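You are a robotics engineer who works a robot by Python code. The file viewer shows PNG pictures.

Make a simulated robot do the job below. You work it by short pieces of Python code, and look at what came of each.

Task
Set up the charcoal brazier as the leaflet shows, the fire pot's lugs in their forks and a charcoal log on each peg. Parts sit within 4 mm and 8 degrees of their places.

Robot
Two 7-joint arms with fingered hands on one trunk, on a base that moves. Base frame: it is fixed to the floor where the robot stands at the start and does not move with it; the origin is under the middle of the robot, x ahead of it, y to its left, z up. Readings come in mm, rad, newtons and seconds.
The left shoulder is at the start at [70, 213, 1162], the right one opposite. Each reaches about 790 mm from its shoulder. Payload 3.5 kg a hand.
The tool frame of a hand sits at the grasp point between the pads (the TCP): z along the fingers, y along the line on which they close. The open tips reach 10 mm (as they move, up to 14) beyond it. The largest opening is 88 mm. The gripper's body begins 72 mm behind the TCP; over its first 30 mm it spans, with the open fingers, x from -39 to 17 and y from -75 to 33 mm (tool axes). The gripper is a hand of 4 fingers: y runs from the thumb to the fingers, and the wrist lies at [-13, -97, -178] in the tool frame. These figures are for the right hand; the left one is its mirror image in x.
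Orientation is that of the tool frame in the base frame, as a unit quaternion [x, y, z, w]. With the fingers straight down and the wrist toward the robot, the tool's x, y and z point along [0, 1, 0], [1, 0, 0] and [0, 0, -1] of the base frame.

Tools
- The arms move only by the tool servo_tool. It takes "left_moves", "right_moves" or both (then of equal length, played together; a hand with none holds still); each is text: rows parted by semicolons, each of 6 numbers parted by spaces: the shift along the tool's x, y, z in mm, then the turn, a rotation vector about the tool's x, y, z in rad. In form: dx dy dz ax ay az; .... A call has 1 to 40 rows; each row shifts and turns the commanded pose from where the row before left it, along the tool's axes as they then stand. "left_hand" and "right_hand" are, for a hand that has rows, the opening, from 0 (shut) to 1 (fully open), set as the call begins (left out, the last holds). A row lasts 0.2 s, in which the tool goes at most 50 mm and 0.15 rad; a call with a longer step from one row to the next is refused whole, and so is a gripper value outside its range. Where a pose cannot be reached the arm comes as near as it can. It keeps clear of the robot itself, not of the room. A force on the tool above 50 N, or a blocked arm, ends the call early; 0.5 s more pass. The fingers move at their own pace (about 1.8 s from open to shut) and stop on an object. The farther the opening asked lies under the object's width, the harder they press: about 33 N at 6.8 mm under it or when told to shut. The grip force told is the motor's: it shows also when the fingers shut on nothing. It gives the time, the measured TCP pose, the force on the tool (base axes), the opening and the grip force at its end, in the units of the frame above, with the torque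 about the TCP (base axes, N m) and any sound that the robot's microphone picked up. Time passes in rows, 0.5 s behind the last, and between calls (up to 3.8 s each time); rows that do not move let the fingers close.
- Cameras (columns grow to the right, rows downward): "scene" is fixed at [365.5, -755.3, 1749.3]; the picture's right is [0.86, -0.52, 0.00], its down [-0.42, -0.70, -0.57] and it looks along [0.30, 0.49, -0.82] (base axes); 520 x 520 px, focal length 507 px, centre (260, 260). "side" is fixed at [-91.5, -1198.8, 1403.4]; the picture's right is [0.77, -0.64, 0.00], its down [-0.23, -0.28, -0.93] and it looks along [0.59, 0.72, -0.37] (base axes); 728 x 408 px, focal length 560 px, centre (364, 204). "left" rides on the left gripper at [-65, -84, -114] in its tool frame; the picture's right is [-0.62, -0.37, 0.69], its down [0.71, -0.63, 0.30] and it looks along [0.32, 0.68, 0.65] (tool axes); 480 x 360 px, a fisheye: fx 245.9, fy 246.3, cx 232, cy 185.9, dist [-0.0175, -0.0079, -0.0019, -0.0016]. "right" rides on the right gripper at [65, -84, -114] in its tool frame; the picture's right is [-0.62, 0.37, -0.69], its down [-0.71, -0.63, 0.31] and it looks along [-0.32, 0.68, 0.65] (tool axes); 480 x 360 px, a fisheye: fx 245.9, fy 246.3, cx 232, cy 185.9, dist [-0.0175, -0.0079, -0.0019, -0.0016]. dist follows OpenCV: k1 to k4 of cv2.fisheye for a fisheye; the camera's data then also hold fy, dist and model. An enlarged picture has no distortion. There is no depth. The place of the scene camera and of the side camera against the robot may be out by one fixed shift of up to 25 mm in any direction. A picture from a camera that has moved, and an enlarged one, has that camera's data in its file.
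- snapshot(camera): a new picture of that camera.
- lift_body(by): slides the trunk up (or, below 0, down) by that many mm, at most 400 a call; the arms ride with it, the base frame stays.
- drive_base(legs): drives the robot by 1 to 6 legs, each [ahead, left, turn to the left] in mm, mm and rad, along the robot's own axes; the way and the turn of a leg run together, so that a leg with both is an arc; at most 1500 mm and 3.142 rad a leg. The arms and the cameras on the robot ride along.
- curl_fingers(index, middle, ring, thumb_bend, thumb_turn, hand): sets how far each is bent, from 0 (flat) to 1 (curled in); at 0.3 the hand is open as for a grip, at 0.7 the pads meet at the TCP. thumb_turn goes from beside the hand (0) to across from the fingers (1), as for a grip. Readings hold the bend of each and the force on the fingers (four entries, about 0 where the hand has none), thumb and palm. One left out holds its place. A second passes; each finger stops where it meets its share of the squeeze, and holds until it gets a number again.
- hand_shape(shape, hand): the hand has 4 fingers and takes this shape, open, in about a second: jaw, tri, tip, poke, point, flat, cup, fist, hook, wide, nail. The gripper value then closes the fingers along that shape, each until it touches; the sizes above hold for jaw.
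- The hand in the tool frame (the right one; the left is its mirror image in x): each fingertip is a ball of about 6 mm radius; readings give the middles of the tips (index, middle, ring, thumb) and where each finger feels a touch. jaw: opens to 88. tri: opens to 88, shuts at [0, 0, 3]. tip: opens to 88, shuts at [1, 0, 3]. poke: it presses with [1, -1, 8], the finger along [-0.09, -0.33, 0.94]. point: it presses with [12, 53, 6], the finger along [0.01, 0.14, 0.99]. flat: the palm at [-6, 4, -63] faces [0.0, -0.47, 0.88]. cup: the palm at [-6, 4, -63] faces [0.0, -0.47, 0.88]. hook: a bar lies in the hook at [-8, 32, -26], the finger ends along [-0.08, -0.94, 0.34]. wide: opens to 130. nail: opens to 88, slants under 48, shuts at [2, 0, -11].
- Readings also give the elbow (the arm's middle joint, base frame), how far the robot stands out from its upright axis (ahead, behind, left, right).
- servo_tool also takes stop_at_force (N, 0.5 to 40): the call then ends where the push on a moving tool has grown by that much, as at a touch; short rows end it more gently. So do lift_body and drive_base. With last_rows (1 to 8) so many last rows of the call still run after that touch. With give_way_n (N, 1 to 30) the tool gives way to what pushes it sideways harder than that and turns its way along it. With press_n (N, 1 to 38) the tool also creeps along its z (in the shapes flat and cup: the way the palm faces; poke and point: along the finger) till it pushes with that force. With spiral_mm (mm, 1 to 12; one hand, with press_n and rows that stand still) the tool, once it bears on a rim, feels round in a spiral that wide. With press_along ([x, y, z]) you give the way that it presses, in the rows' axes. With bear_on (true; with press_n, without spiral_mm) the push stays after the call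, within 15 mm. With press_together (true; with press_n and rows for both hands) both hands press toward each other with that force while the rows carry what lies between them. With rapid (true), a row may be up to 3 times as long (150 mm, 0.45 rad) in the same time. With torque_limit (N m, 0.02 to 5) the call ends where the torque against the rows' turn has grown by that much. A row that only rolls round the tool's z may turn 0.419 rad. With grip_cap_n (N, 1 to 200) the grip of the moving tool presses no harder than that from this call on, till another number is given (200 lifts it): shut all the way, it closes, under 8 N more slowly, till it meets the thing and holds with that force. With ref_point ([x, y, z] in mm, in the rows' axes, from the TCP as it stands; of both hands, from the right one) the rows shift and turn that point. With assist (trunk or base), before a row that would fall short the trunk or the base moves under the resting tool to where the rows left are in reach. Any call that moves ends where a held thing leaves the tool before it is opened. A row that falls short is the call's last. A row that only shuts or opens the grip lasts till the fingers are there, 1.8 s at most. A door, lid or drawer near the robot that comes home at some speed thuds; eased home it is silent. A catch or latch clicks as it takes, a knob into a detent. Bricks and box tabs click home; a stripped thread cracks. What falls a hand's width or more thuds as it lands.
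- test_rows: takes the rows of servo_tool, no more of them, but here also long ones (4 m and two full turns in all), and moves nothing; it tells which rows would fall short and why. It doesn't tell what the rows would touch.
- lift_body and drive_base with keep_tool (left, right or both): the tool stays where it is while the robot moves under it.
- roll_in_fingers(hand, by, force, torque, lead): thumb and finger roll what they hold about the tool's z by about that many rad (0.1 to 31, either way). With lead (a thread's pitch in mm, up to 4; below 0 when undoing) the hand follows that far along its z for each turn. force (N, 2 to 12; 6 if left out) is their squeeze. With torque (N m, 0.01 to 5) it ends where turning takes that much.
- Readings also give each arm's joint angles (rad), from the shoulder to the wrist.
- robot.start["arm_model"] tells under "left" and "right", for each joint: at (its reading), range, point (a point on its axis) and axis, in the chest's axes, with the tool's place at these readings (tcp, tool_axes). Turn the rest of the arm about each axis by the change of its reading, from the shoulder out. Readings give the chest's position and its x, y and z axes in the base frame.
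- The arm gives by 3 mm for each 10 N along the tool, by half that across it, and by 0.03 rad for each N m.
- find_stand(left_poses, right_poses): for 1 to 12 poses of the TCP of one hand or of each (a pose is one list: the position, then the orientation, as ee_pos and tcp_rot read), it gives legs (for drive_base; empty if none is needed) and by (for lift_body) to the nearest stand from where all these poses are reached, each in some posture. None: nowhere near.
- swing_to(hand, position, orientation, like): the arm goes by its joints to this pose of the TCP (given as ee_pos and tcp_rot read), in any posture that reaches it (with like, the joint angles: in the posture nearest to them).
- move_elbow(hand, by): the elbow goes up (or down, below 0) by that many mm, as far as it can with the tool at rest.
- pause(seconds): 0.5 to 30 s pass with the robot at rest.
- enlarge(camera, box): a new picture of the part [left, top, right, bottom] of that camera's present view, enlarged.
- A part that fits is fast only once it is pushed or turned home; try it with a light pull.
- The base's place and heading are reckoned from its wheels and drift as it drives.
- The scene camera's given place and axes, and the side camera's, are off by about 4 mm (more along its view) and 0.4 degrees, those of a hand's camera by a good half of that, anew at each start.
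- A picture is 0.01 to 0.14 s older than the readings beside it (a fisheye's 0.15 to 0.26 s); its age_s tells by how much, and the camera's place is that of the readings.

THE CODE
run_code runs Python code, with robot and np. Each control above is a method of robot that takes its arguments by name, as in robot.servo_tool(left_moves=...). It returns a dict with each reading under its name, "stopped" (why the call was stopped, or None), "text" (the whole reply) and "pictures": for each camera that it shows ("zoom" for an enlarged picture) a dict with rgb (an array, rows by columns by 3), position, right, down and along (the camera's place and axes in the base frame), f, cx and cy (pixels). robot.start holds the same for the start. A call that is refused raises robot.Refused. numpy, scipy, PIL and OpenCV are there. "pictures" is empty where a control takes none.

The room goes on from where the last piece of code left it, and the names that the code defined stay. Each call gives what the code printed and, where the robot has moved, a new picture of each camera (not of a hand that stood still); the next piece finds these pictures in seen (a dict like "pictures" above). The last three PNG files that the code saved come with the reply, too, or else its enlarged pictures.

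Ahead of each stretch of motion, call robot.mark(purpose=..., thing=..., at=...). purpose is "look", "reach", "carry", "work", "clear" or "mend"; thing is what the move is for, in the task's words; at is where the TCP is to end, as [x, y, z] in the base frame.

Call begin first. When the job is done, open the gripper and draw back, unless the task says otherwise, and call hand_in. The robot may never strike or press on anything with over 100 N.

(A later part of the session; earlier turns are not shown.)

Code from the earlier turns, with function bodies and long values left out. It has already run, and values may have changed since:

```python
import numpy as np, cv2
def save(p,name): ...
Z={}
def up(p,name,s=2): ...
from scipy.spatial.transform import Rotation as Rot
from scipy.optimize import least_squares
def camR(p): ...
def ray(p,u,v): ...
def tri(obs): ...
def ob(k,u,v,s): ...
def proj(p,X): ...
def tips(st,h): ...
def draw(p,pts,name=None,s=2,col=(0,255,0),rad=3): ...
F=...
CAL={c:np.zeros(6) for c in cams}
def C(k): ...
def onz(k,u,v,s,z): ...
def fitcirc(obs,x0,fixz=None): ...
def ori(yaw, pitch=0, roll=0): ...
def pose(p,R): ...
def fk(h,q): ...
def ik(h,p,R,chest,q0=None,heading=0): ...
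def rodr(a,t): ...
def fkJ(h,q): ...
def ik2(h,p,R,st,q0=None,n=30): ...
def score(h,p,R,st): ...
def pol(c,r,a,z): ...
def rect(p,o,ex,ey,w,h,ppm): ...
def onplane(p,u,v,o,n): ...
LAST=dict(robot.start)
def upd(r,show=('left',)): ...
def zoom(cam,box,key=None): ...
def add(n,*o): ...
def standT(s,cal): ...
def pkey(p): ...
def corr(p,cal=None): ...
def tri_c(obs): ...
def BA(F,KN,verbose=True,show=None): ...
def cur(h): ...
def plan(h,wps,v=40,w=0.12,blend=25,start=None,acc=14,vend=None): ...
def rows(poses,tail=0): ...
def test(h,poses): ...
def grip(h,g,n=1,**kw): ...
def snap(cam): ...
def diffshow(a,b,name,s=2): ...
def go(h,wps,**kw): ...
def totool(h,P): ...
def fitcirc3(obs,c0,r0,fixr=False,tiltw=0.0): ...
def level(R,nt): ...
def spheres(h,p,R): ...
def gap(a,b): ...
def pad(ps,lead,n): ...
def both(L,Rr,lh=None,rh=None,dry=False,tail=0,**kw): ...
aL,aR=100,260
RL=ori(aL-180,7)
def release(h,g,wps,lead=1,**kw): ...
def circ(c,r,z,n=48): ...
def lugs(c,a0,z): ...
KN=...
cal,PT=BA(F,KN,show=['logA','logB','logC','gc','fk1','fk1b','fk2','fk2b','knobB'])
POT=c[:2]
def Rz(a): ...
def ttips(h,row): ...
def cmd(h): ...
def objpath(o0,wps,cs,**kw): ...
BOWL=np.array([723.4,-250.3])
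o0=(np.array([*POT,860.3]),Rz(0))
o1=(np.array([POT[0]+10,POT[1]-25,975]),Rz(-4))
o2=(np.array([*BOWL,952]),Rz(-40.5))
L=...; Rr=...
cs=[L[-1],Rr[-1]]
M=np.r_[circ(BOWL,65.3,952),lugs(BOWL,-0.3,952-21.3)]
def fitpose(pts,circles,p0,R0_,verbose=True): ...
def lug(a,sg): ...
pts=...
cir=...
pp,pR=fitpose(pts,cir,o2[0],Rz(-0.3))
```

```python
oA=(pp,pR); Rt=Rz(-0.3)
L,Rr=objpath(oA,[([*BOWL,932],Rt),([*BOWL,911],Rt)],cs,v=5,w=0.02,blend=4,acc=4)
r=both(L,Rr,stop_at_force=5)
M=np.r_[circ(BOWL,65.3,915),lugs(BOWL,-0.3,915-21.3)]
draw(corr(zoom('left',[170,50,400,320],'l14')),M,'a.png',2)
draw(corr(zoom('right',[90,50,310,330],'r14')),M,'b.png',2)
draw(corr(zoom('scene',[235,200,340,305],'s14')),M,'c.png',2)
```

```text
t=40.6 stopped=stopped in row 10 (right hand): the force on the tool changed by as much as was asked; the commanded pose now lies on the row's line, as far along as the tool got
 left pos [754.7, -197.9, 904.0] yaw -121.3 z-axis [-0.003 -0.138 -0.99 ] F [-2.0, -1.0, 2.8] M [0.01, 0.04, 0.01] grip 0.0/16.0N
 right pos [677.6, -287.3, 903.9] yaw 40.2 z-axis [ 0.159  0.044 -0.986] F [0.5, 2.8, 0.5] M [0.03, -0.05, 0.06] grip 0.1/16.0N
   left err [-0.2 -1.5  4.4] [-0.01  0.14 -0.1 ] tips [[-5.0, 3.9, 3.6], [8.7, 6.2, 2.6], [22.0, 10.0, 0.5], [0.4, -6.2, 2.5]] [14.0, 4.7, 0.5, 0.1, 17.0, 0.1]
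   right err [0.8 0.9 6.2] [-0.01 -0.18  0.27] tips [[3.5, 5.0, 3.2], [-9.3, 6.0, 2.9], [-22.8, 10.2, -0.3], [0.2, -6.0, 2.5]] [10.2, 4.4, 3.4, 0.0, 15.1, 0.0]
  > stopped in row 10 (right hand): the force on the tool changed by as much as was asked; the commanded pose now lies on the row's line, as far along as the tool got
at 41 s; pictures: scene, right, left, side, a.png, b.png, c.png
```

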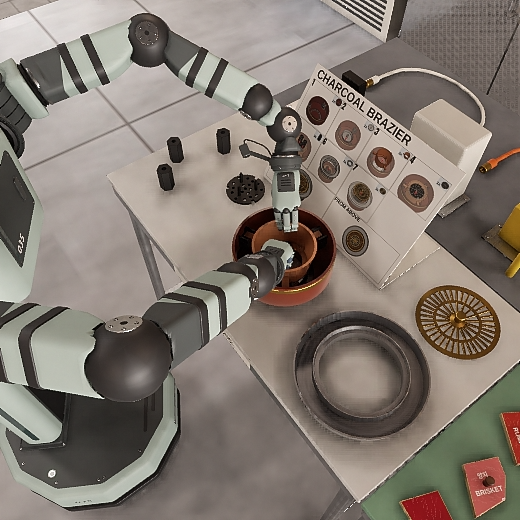

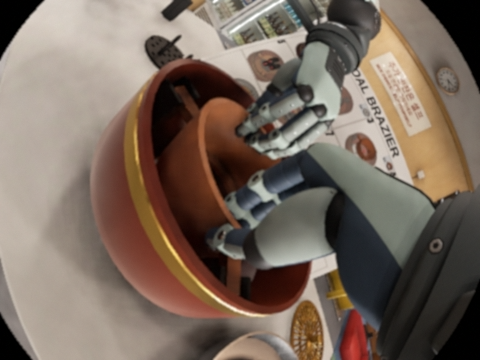

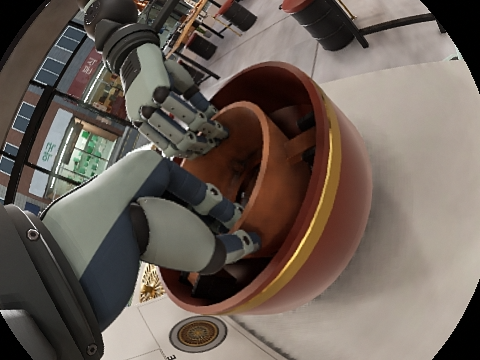

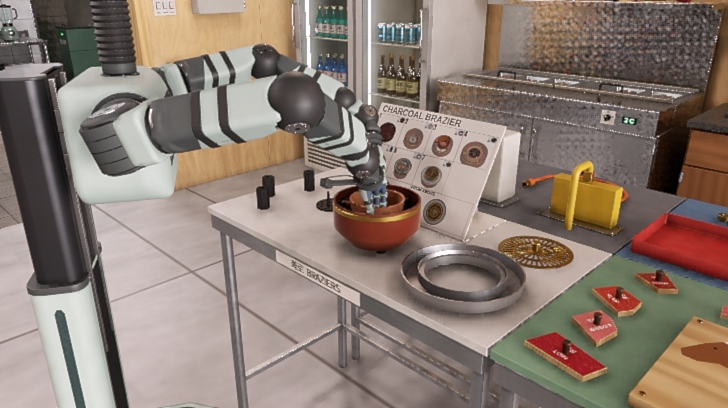

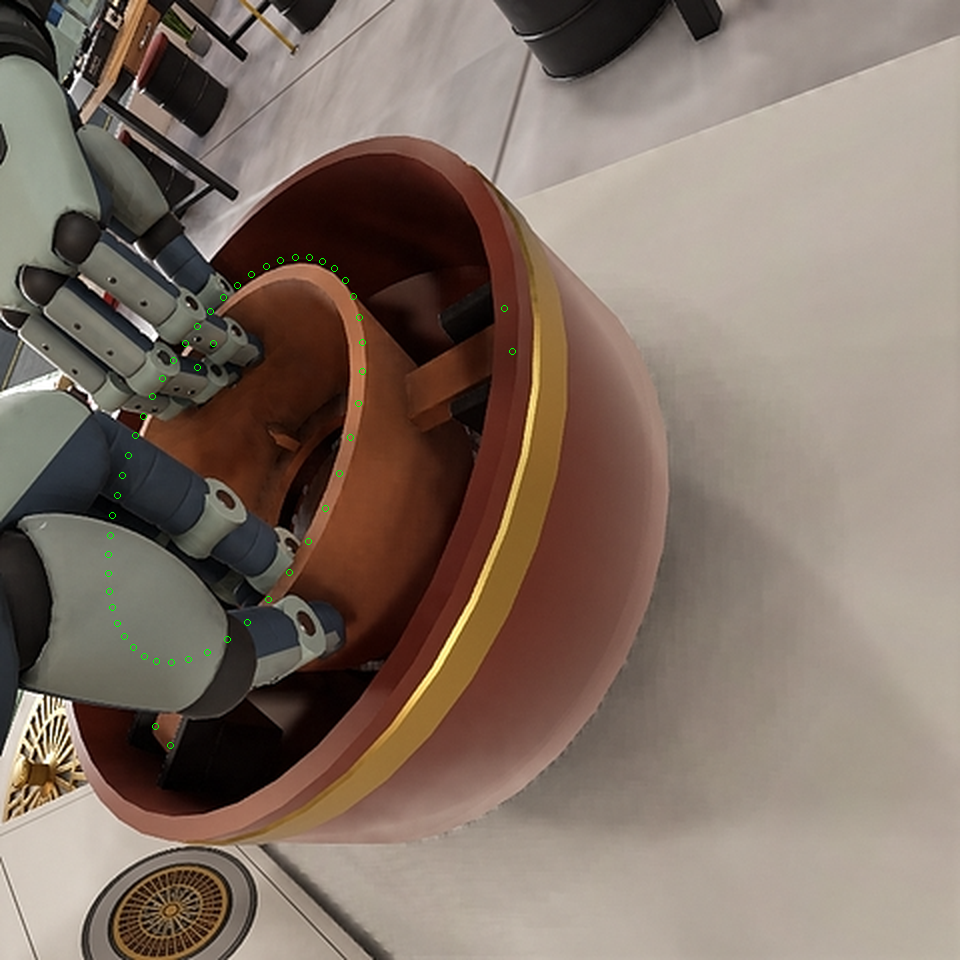

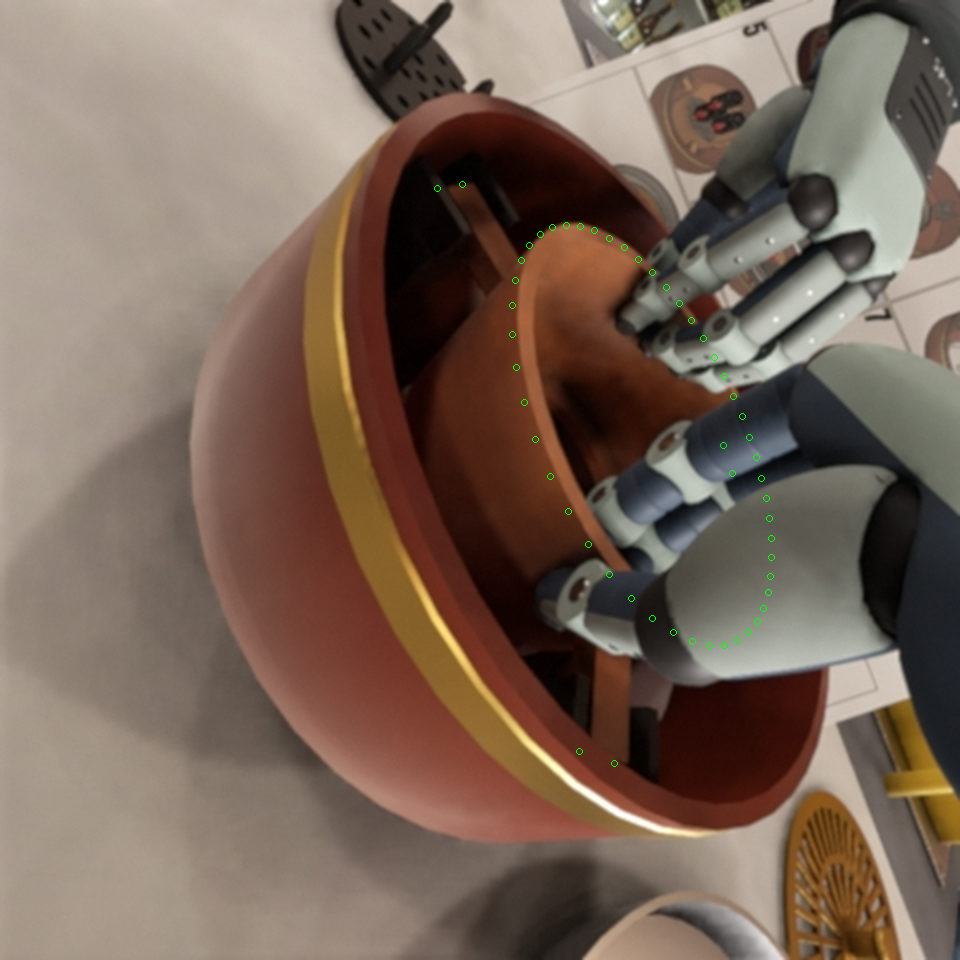

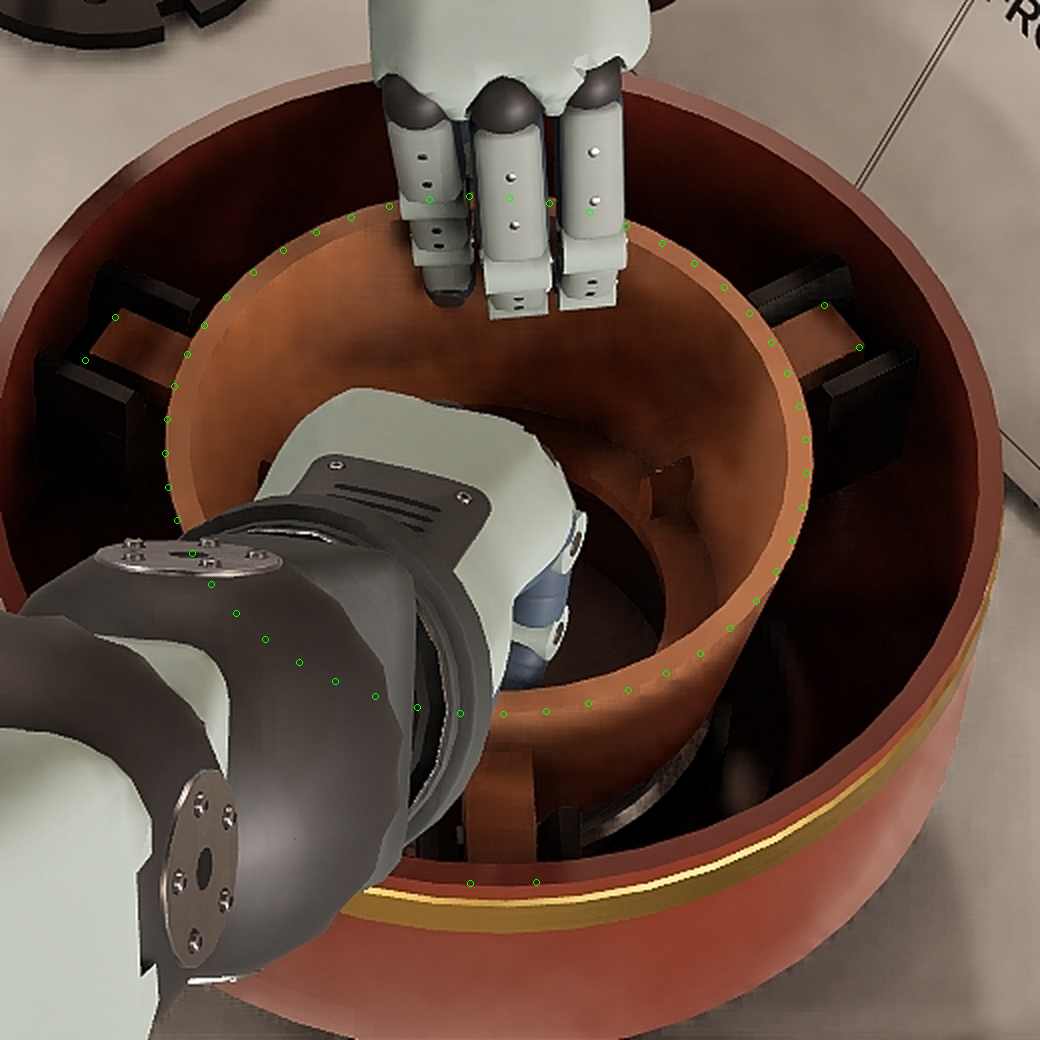

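```python
def jt(key,u,v,xplane,p,R):
    P=onplane(C(key),u/2,v/2,p+R.apply([xplane,0,0]),R.apply([1,0,0])); return R.inv().apply(P-p).round(1)
p2,R2_=np.array([928.1,157.0,883.3]),Rot.from_rotvec(np.radians([-0.47,0.2,-0.23]))*ori(-10)
p1,R1_=np.array([748.3,-84.5,1161.8]),Rot.from_quat([0.844,0.536,0.001,-0.001])
print('open37: idxDIP',jt('s2_lh',709,526,-12.5,p2,R2_),'idxPIP',jt('s2_lh',732,448,-14,p2,R2_),'midPIP',jt('s2_lh',750,395,3,p2,R2_),'ringDIP',jt('s2_lh',672,432,17,p2,R2_),'thIP',jt('s2_lh',435,558,-8,p2,R2_))
print('open88: idxDIP',jt('s1_lh',817,706,-12.5,p1,R1_),'idxPIP',jt('s1_lh',771,604,-14,p1,R1_),'midPIP',jt('s1_lh',867,508,3,p1,R1_),'midDIP',jt('s1_lh',872,640,2.5,p1,R1_),'thIP',jt('s1_lh',228,699,-8,p1,R1_))
# opening 29, left hand seen by side and right cameras
p9,R9=np.array([617.0,61.5,890.8]),Rot.from_rotvec(np.radians([0.18,0.32,0.56]))*RL
for n,o in {'idxDIP':[('d9',596,259,2),('r9',711,121,2),('l9',249,247,2)],'idxPIP':[('d9',591,175,2),('r9',789,64,2),('l9',174,193,2)],'midPIP':[('d9',672,168,2),('r9',842,146,2)],'midDIP':[('d9',659,258,2),('r9',746,186,2)]}.items():
    P,e=tri_c(o); print(n,R9.inv().apply(P-p9).round(1),np.round(e,1))
print(PT['peg1'],PT['peg2'],PT['peg3'],PT['gc'])
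for n,pts in {'notch1':[(671,243),(717,268)],'notch2':[(248,385),(238,427)],'notch3':[(618,633),(673,615)],'n1in':[(655,256),(700,284)]}.items():
    W=np.array([onz('s_grate',u,v,2,806.1) for u,v in pts])-PT['gc']; m=W.mean(0); print(n,np.degrees(np.arctan2(m[1],m[0])).round(1),np.linalg.norm(m[:2]).round(1),np.linalg.norm(W[0]-W[1]).round(1))
for n,o in {'ribtip':[('s_pot',592,382,2),('l_parts',665,737,3),('d_parts',624,547,2)],'ribfront':[('s_pot',573,420,2),('l_parts',698,738,3)]}.items():
    P,e=tri_c(o); print(n,P.round(1),np.linalg.norm(P[:2]-POT).round(1),np.round(e,1))
print('ledge outer',fitcirc([('s_pot',2,[(485,425),(241,600),(650,460),(330,480)]),('l1_grate',2,[(750,420),(585,560),(615,470),(640,740)])],[630,3,805,50]))
print('ledge inner',fitcirc([('s_pot',2,[(485,466),(400,485),(640,500)]),('l1_grate',2,[(770,470),(637,570),(700,735),(900,880)])],[630,3,805,42]))
```

```text
open37: idxDIP [-12.5  29.2  -9.1] idxPIP [-14.   33.5 -29.8] midPIP [  3.   44.9 -28.5] ringDIP [ 17.   32.3 -12.2] thIP [ -8.  -33.9 -15.4]
open88: idxDIP [-12.5  43.4 -11.8] idxPIP [-14.   35.8 -31.7] midPIP [  3.   52.4 -34.9] midDIP [  2.5  53.9 -11.7] thIP [ -8.  -45.9 -17.1]
idxDIP [-11.6  25.4  -8.9] [0.6 1.1 0.6]
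idxPIP [-13.7  30.  -29.8] [0.3 0.9 0.7]
midPIP [  9.2  31.4 -26.4] [0.8 0.8]
midDIP [11.4 20.  -2. ] [0.1 0.1]
[786.77931713  35.93176694 836.76201679] [759.95871633   0.1778457  836.92023413] [804.62117091  -5.44164524 836.88305819] [783.72144125   9.84910101 806.05763284]
notch1 22.8 47.6 9.7
notch2 143.3 47.7 9.5
notch3 -96.8 48.1 9.8
n1in 23.2 43.3 10.0
ribtip [668.9  37.5 817.3] 53.4 [0.7 1.5 0.9]
ribfront [660.8  31.6 814.9] 43.5 [1.6 1.6]
ledge outer (array([628.6,   3.6, 803.1,  51.1]), np.float64(0.6))
ledge inner (array([628.8,   1.1, 807.8,  39.2]), np.float64(0.7))
at 41 s; pictures: none, as the robot has not moved
```

```python
cs=[cmd('left'),cmd('right')]
L=plan('left',[(cs[0][0]+[0,0,48],None)],start=cs[0],v=25,acc=12); Rr=plan('right',[(cs[1][0]+[0,0,48],None)],start=cs[1],v=25,acc=12)
L=[L[0]]*2+L; Rr=[Rr[0]]*2+Rr
robot.mark(purpose='clear',thing='fire pot',at=L[-1][0].tolist())
r=both(L,Rr,lh=0.18,rh=0.18); cs=[L[-1],Rr[-1]]
GC=PT['gc'].copy()
Rg=ori(-9.8,0,-8); print(Rg.as_matrix().T.round(2))
mid=(PT['peg2']+PT['peg3'])/2; gG=np.array([mid[0],mid[1],822.5])-Rg.apply([0.8,1.7,3]); print(gG)
hG=gG+[0,0,45]
L=plan('left',[([765,-150,965],ori(-100,4)),([hG[0],hG[1]-10,935],ori(-30,0,-4)),([hG[0],hG[1],900],Rg),(hG,Rg)],start=cs[0],blend=40,w=0.14)
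Rr=plan('right',[([650,-320,990],ori(35,5)),([540,-470,1125],ori(15))],start=cs[1],blend=50,v=30)
n=max(len(L),len(Rr))-1; L2=pad(L,0,n); R2=pad(Rr,0,n)
both(L2,R2,dry=True)
```

```text
meas-cmd left [ 0.  -1.5  0.8] [-0.    0.13 -0.1 ] 1.3s
  meas-cmd right [0.8 0.5 1.9] [ 0.01 -0.16  0.26] 1.5s
t=44.3 stopped=None
 left pos [753.5, -197.9, 950.8] yaw -121.3 z-axis [-0.003 -0.136 -0.991] F [-0.3, 0.7, -0.3] M [-0.03, -0.03, -0.01] grip 16.2/0.1N
 right pos [676.9, -287.5, 948.5] yaw 39.9 z-axis [ 0.159  0.042 -0.986] F [0.0, 0.7, -0.5] M [0.0, 0.0, -0.03] grip 17.4/0.1N
   left err [-1.2 -1.5 -0.4] [ 0.11  0.1  -0.1 ] tips [[-5.4, 13.1, 3.0], [8.7, 14.0, 3.4], [23.1, 14.6, 0.4], [0.0, -13.9, 2.5]] [0.0, 0.0, 0.0, 0.0, 0.0, 0.0]
   right err [ 0.1  0.3 -1.5] [-0.08 -0.1  -0.01] tips [[4.1, 13.8, 3.2], [-9.6, 14.7, 2.6], [-23.1, 14.8, -0.4], [0.7, -14.7, 1.3]] [0.0, 0.0, 0.0, 0.0, 0.0, 0.0]
[[ 0.17  0.98 -0.14]
 [ 0.99 -0.17  0.  ]
 [-0.02 -0.14 -0.99]]
[780.55097352  -2.71177118 825.58214269]
19 rows; gaps [48, 56, 80, 118, 158, 196, 235, 276, 317, 360, 400, 416, 427, 431, 429, 426, 425, 427, 430, 431]
every row is in reach
left fingertips at the last pose, as now bent (base frame): [[794.0, -11.0, 868.0], [796.0, 3.0, 866.0], [798.0, 17.0, 867.0], [767.0, -1.0, 868.0]]
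right fingertips at the last pose, as now bent (base frame): [[552.0, -463.0, 1122.0], [556.0, -475.0, 1122.0], [559.0, -489.0, 1125.0], [525.0, -474.0, 1123.0]]
at 44 s; pictures: scene, right, left, side
```

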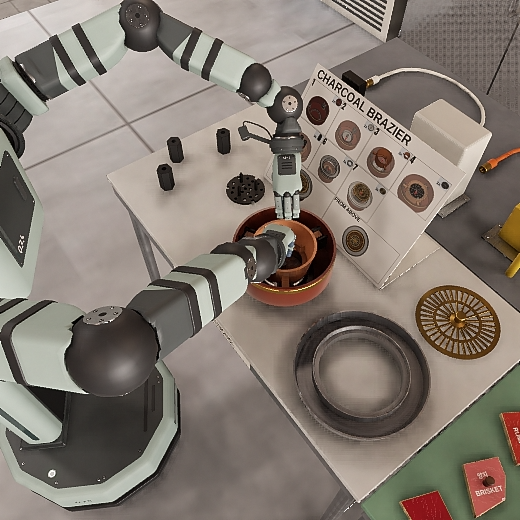

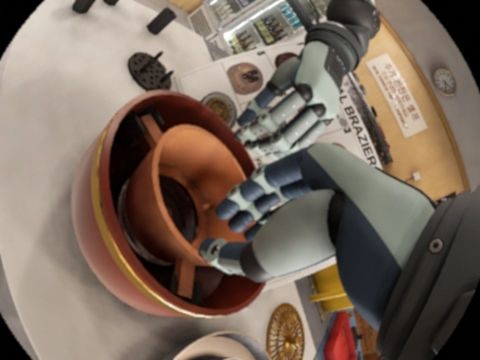

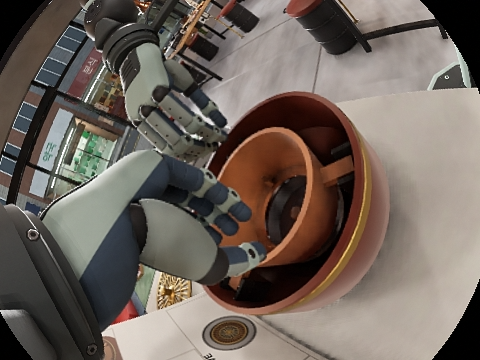

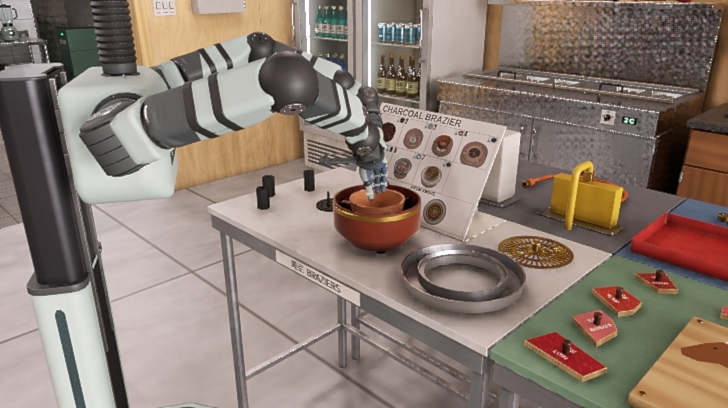

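```python
robot.mark(purpose='reach',thing='grate',at=gG.tolist())
r=both(L2,R2,lh=0.76); cs=[L2[-1],R2[-1]]
M=np.array([PT[k] for k in ('peg1','peg2','peg3','gc')])
draw(corr(zoom('left',[200,150,370,320],'l15')),np.r_[M,tips(LAST,'left')],'a.png',2)
draw(corr(zoom('scene',[200,125,290,215],'s15')),np.r_[M,tips(LAST,'left')],'b.png',2)
up(zoom('scene',[235,200,335,300],'s15b'),'c.png',2)
```

```text
t=48.4 stopped=None
 left pos [780.2, -3.4, 870.7] yaw -9.9 z-axis [-0.023 -0.137 -0.99 ] F [-0.9, 0.1, -1.3] M [0.01, 0.01, 0.02] grip 67.3/0.0N
 right pos [539.3, -470.4, 1124.9] yaw 15.2 z-axis [ 0.004 -0.001 -1.   ] F [0.0, 0.0, 0.2] M [0.01, 0.04, 0.01] grip 17.4/0.1N
   left err [-0.4 -0.7  0.1] [ 0.02 -0.04 -0.12] tips [[-4.5, 38.2, 3.2], [9.1, 38.6, 3.0], [22.6, 40.1, -0.1], [-0.1, -40.4, 2.2]] [0.0, 0.0, 0.0, 0.1, 0.1, 0.0]
   right err [-0.7 -0.4 -0.1] [-0.05 -0.25  0.21] tips [[4.1, 13.8, 3.2], [-9.6, 14.7, 2.6], [-23.1, 14.8, -0.4], [0.7, -14.7, 1.3]] [0.1, 0.0, 0.1, 0.1, 0.0, 0.0]
at 48 s; pictures: scene, right, left, side, a.png, b.png, c.png
```

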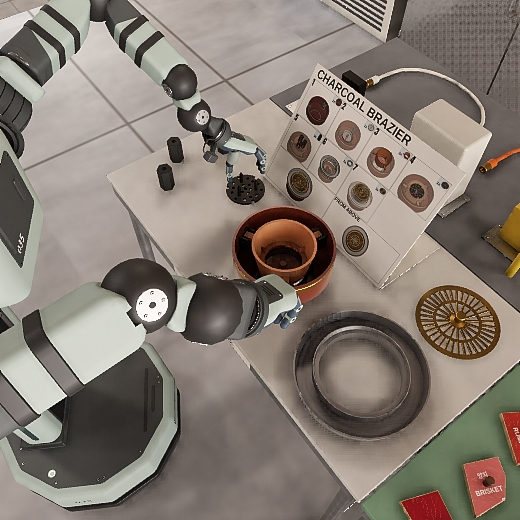

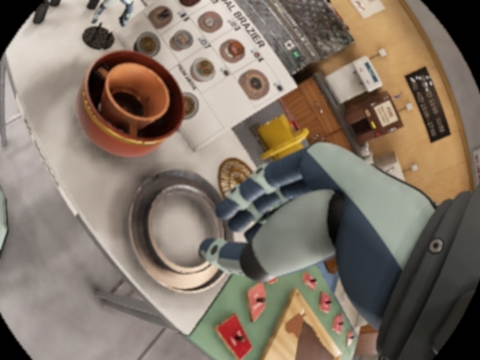

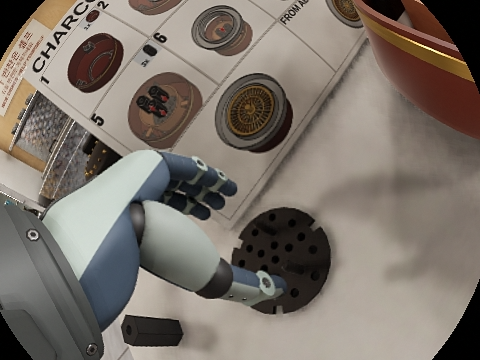

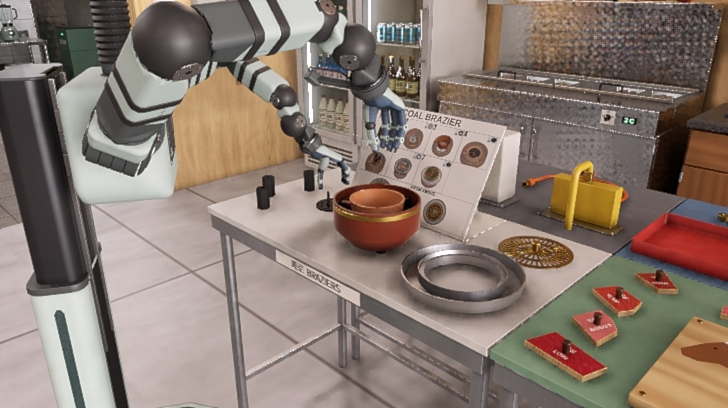

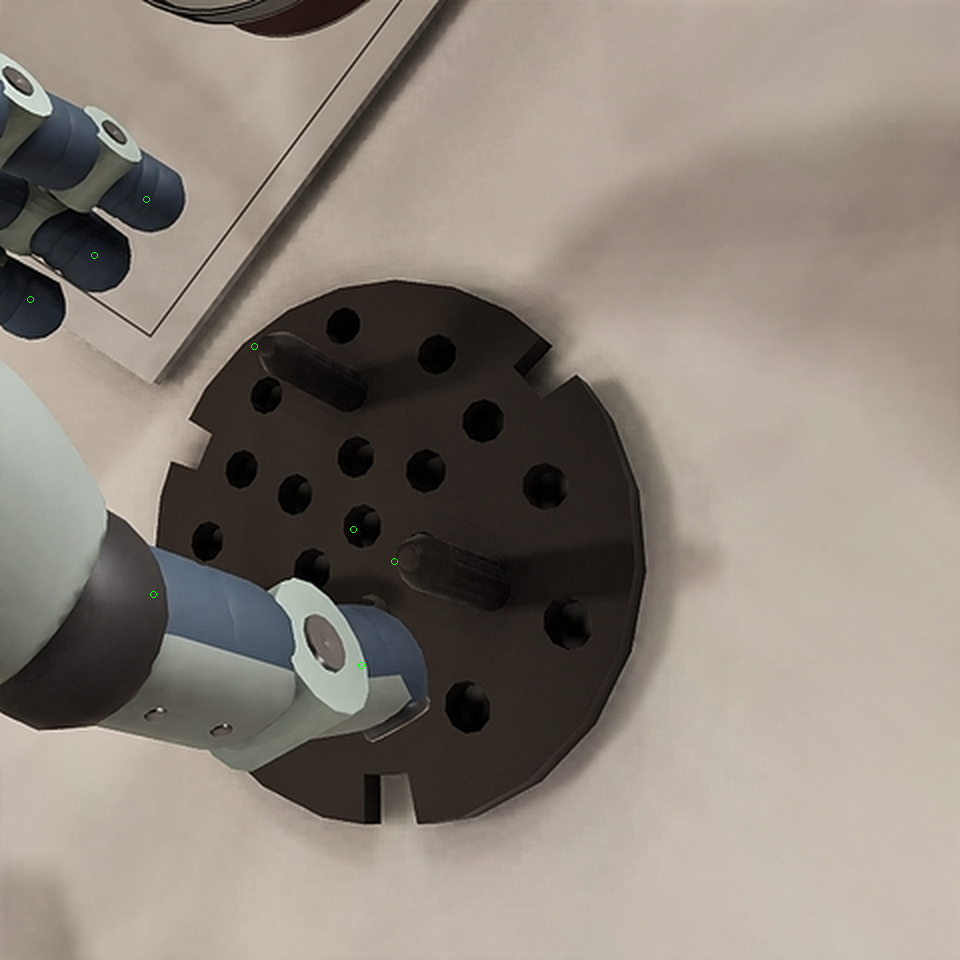

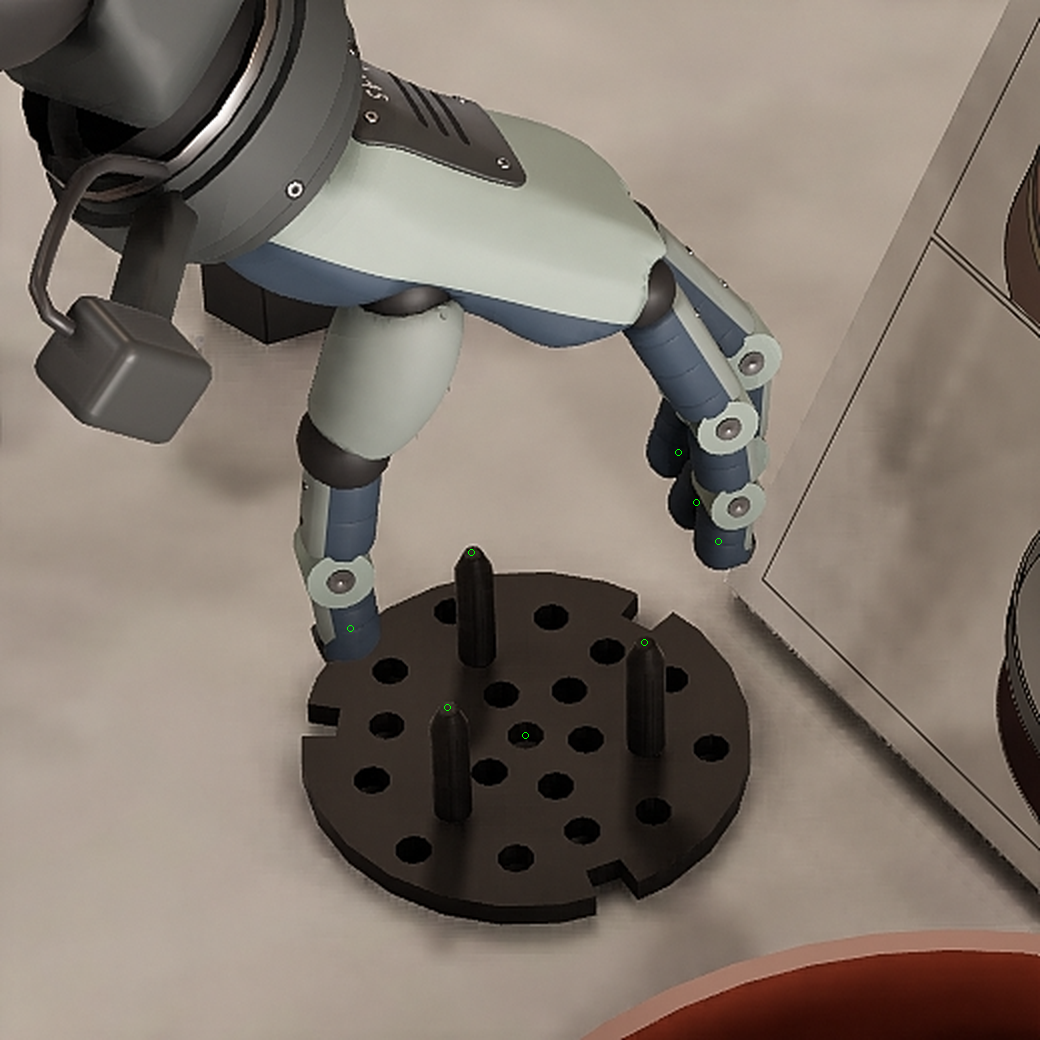

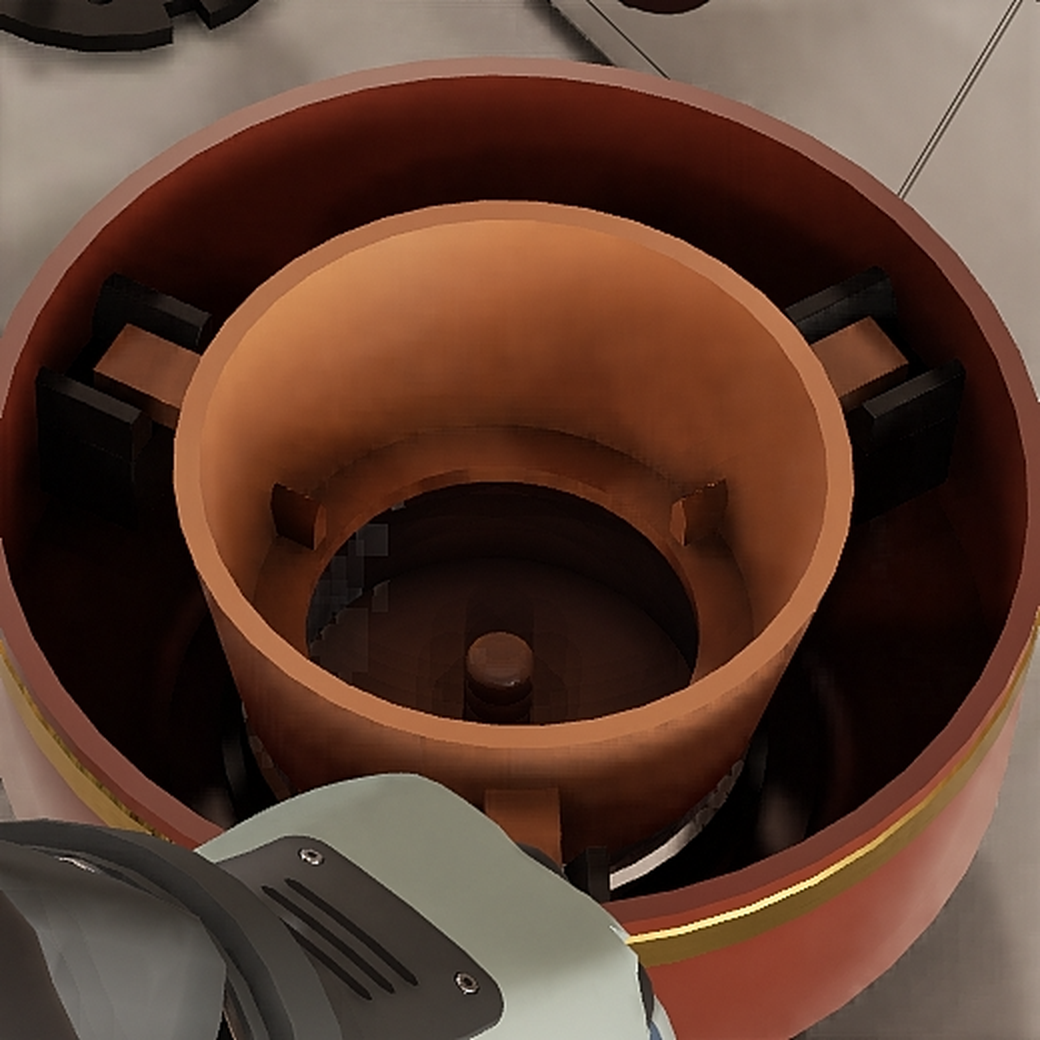

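```python
obs={'peg2':(402,560),'peg3':(262,347),'gc':(362,526),'h1':(207,541),'h3':(467,706),'h4':(567,623),'h5':(545,486),'h6':(437,353),'h7':(343,325),'lfBL':(151,336)}
for n,(u,v) in obs.items():
    P,e=tri_c([F[n][0] if F[n][0][0].startswith('s_') else [o for o in F[n] if o[0]=='s_grate'][0],('l15',u,v,2)]); print(n,(P-PT[n]).round(1),np.round(e,1))
    add(n,'l15',u,v,2)
T15=tips(LAST,'left')
KN+=[(T15[0],'l15',149,197,2,1),(T15[1],'l15',94,255,2,1),(T15[2],'l15',29,301,2,1),(T15[3],'s15',350,629,2,1),(T15[0],'s15',720,541,2,1)]
cal,PT=BA(F,KN,verbose=False); CAL.update(cal)
print({k:PT[k].round(1) for k in ('peg1','peg2','peg3','gc','logA','logB','logC','knobB')}); print(CAL['left'].round(4),CAL['pn'][pkey(Z['l15'])].round(4))
zoom('side',[335,175,425,235],'d15'); zoom('right',[75,45,190,160],'r15')
up(Z['d15'],'a.png',2); up(Z['r15'],'b.png',2)
```

```text
peg2 [-1.  -1.5  1.9] [0.4 0.4]
peg3 [-0.8 -0.7  0.3] [0.6 0.6]
gc [-1.5 -2.1  2.4] [0.5 0.5]
h1 [-2.4 -3.1  3.2] [0.8 0.8]
h3 [-1.5 -3.1  3.8] [0.1 0.1]
h4 [-1.  -2.   2.5] [0. 0.]
h5 [-1.1 -1.5  1.8] [0.3 0.3]
h6 [-1.3 -1.3  1.5] [0.4 0.4]
h7 [-1.5 -1.6  1.4] [0.7 0.7]
lfBL [-1.3 -1.4  0.2] [1.1 1.1]
{'peg1': array([786.8,  35.8, 836.5]), 'peg2': array([760.1,   0.2, 836.6]), 'peg3': array([804.8,  -5.3, 836.3]), 'gc': array([783.7,   9.6, 805.8]), 'logA': array([625.1, 124.6, 859.8]), 'logB': array([687.7, 198.8, 859.8]), 'logC': array([808.7, 162.7, 859.8]), 'knobB': array([ 723.8, -250.7,  850.2])}
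[ 0.0027  0.001   0.003   1.4368 -1.7505  0.3408] [ 0.0005  0.0029 -0.0011 -0.5575  0.1365 -0.4295]
at 48 s; pictures: a.png, b.png
```

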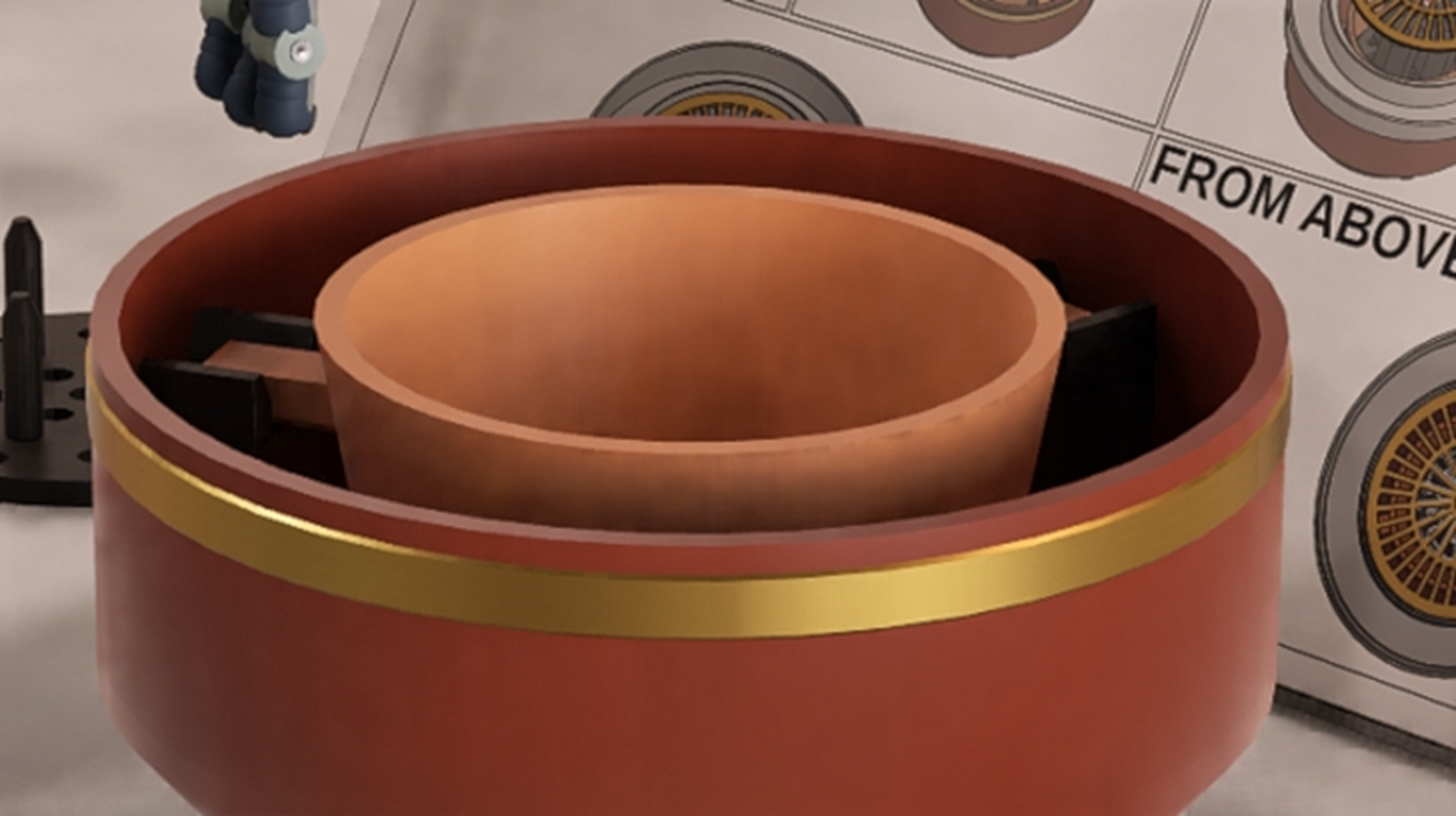

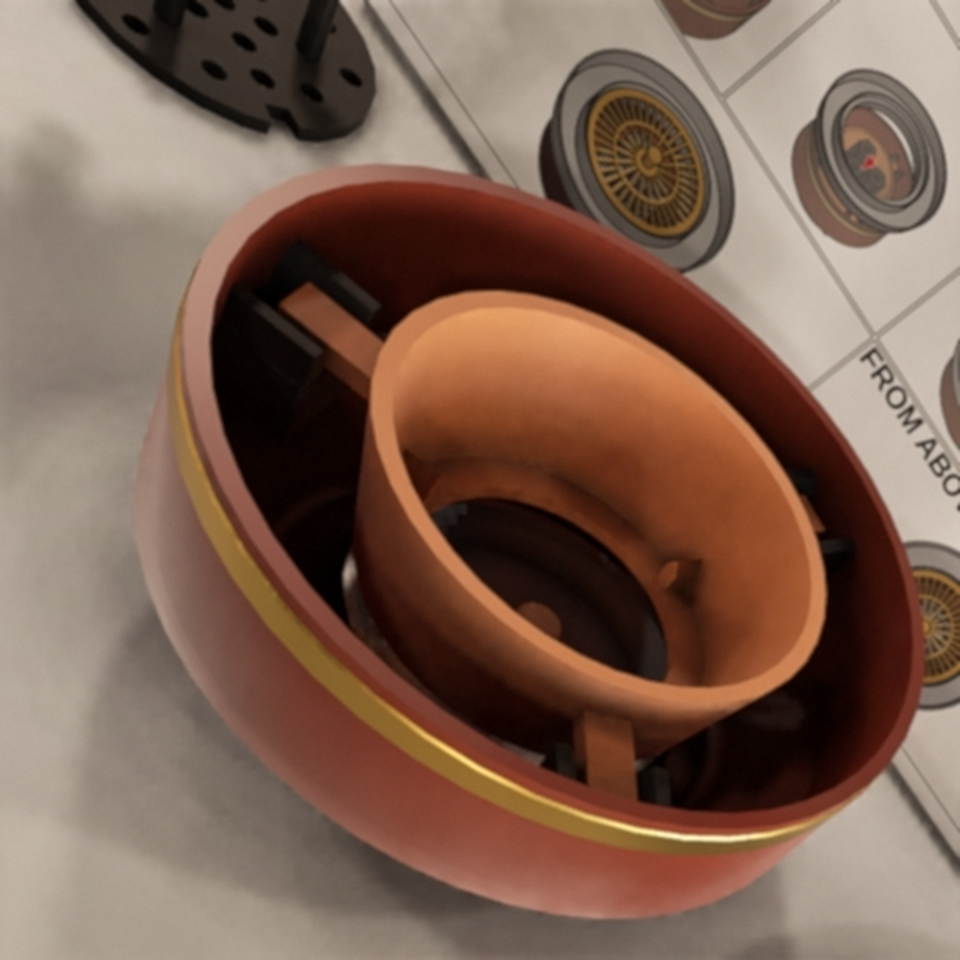

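```python
pts=[(lug(120,-1),'s15b',130,323,2),(lug(120,1),'s15b',94,370,2),(lug(0,1),'s15b',870,316,2),(lug(0,-1),'s15b',908,362,2),(lug(120,-1),'r15',308,283,2),(lug(120,1),'r15',279,304,2),(lug(120,-1),'d15',228,342,2)]
cir=[(65.3,0,'s15b',2,[(510,200),(174,470),(854,480),(520,748)]),(65.3,0,'d15',2,[(314,320),(1067,325),(690,183),(690,454)]),(65.3,0,'r15',2,[(490,291),(369,410),(826,590),(700,705)])]
PP,PR=fitpose(pts,cir,[*BOWL,915],Rz(-0.3))
print('bowl',fitcirc([('s15b',2,[(510,75),(200,165),(1026,490),(800,830),(15,590)]),('d15',2,[(121,330),(1256,335),(690,125),(690,533)]),('r15',2,[(380,180),(212,340),(700,812),(910,650)])],[720,-250,915,100]))
for n,o in {'rib0 tip':[('s15b',724,480,2),('r15',700,562,2)],'rib0 foot':[('s15b',686,545,2),('r15',664,592,2)]}.items():
    P,e=tri_c(o); print(n,(P-PP).round(1),np.round(e,1))
gG=gG+[-0.5,-0.7,0]
r=go('left',[(gG,Rg)],start=cs[0],v=18,acc=9); cs[0]=(gG,Rg)
M=np.array([PT[k] for k in ('peg1','peg2','peg3','gc')])
draw(corr(zoom('left',[160,150,340,330],'l16')),M,'a.png',2)
draw(corr(zoom('scene',[205,140,285,220],'s16')),M,'b.png',2)
```

```text
pose [ 723.6 -250.9  915.6] rot vs nominal (deg) [ 0.1 -0.9 -0.5] res [-0.6  1.4  0.   1.2  0.4  0.3  0.2  0.   0.1 -0.7  0.1 -0.4  0.3  0.9  0.7  0.3  0.8 -0.7  0.6  0.8 -0.4 -0.3 -0.9  1.4  0.1  1.8]
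bowl (array([ 723. , -251.1,  915.2,   99.2]), np.float64(2.1))
rib0 tip [ 54.6   0.6 -45.8] [1.2 1.2]
rib0 foot [ 44.7  -1.6 -58.8] [1.2 1.2]
t=49.9 stopped=None
 left pos [779.0, -3.3, 825.5] yaw -9.9 z-axis [-0.023 -0.137 -0.99 ] F [0.5, 0.6, -0.3] M [-0.01, 0.01, -0.01] grip 67.3/0.2N
  rows 5 err [-1.1  0.1 -0.1] [ 0.02 -0.04 -0.12]
  > left joints allow a turn about the tool's z of: [4.014, -2.094]
  vs chain [-0.7  0.8 -0.2] [0. 0. 0.]
at 50 s; pictures: scene, left, side, a.png, b.png
```

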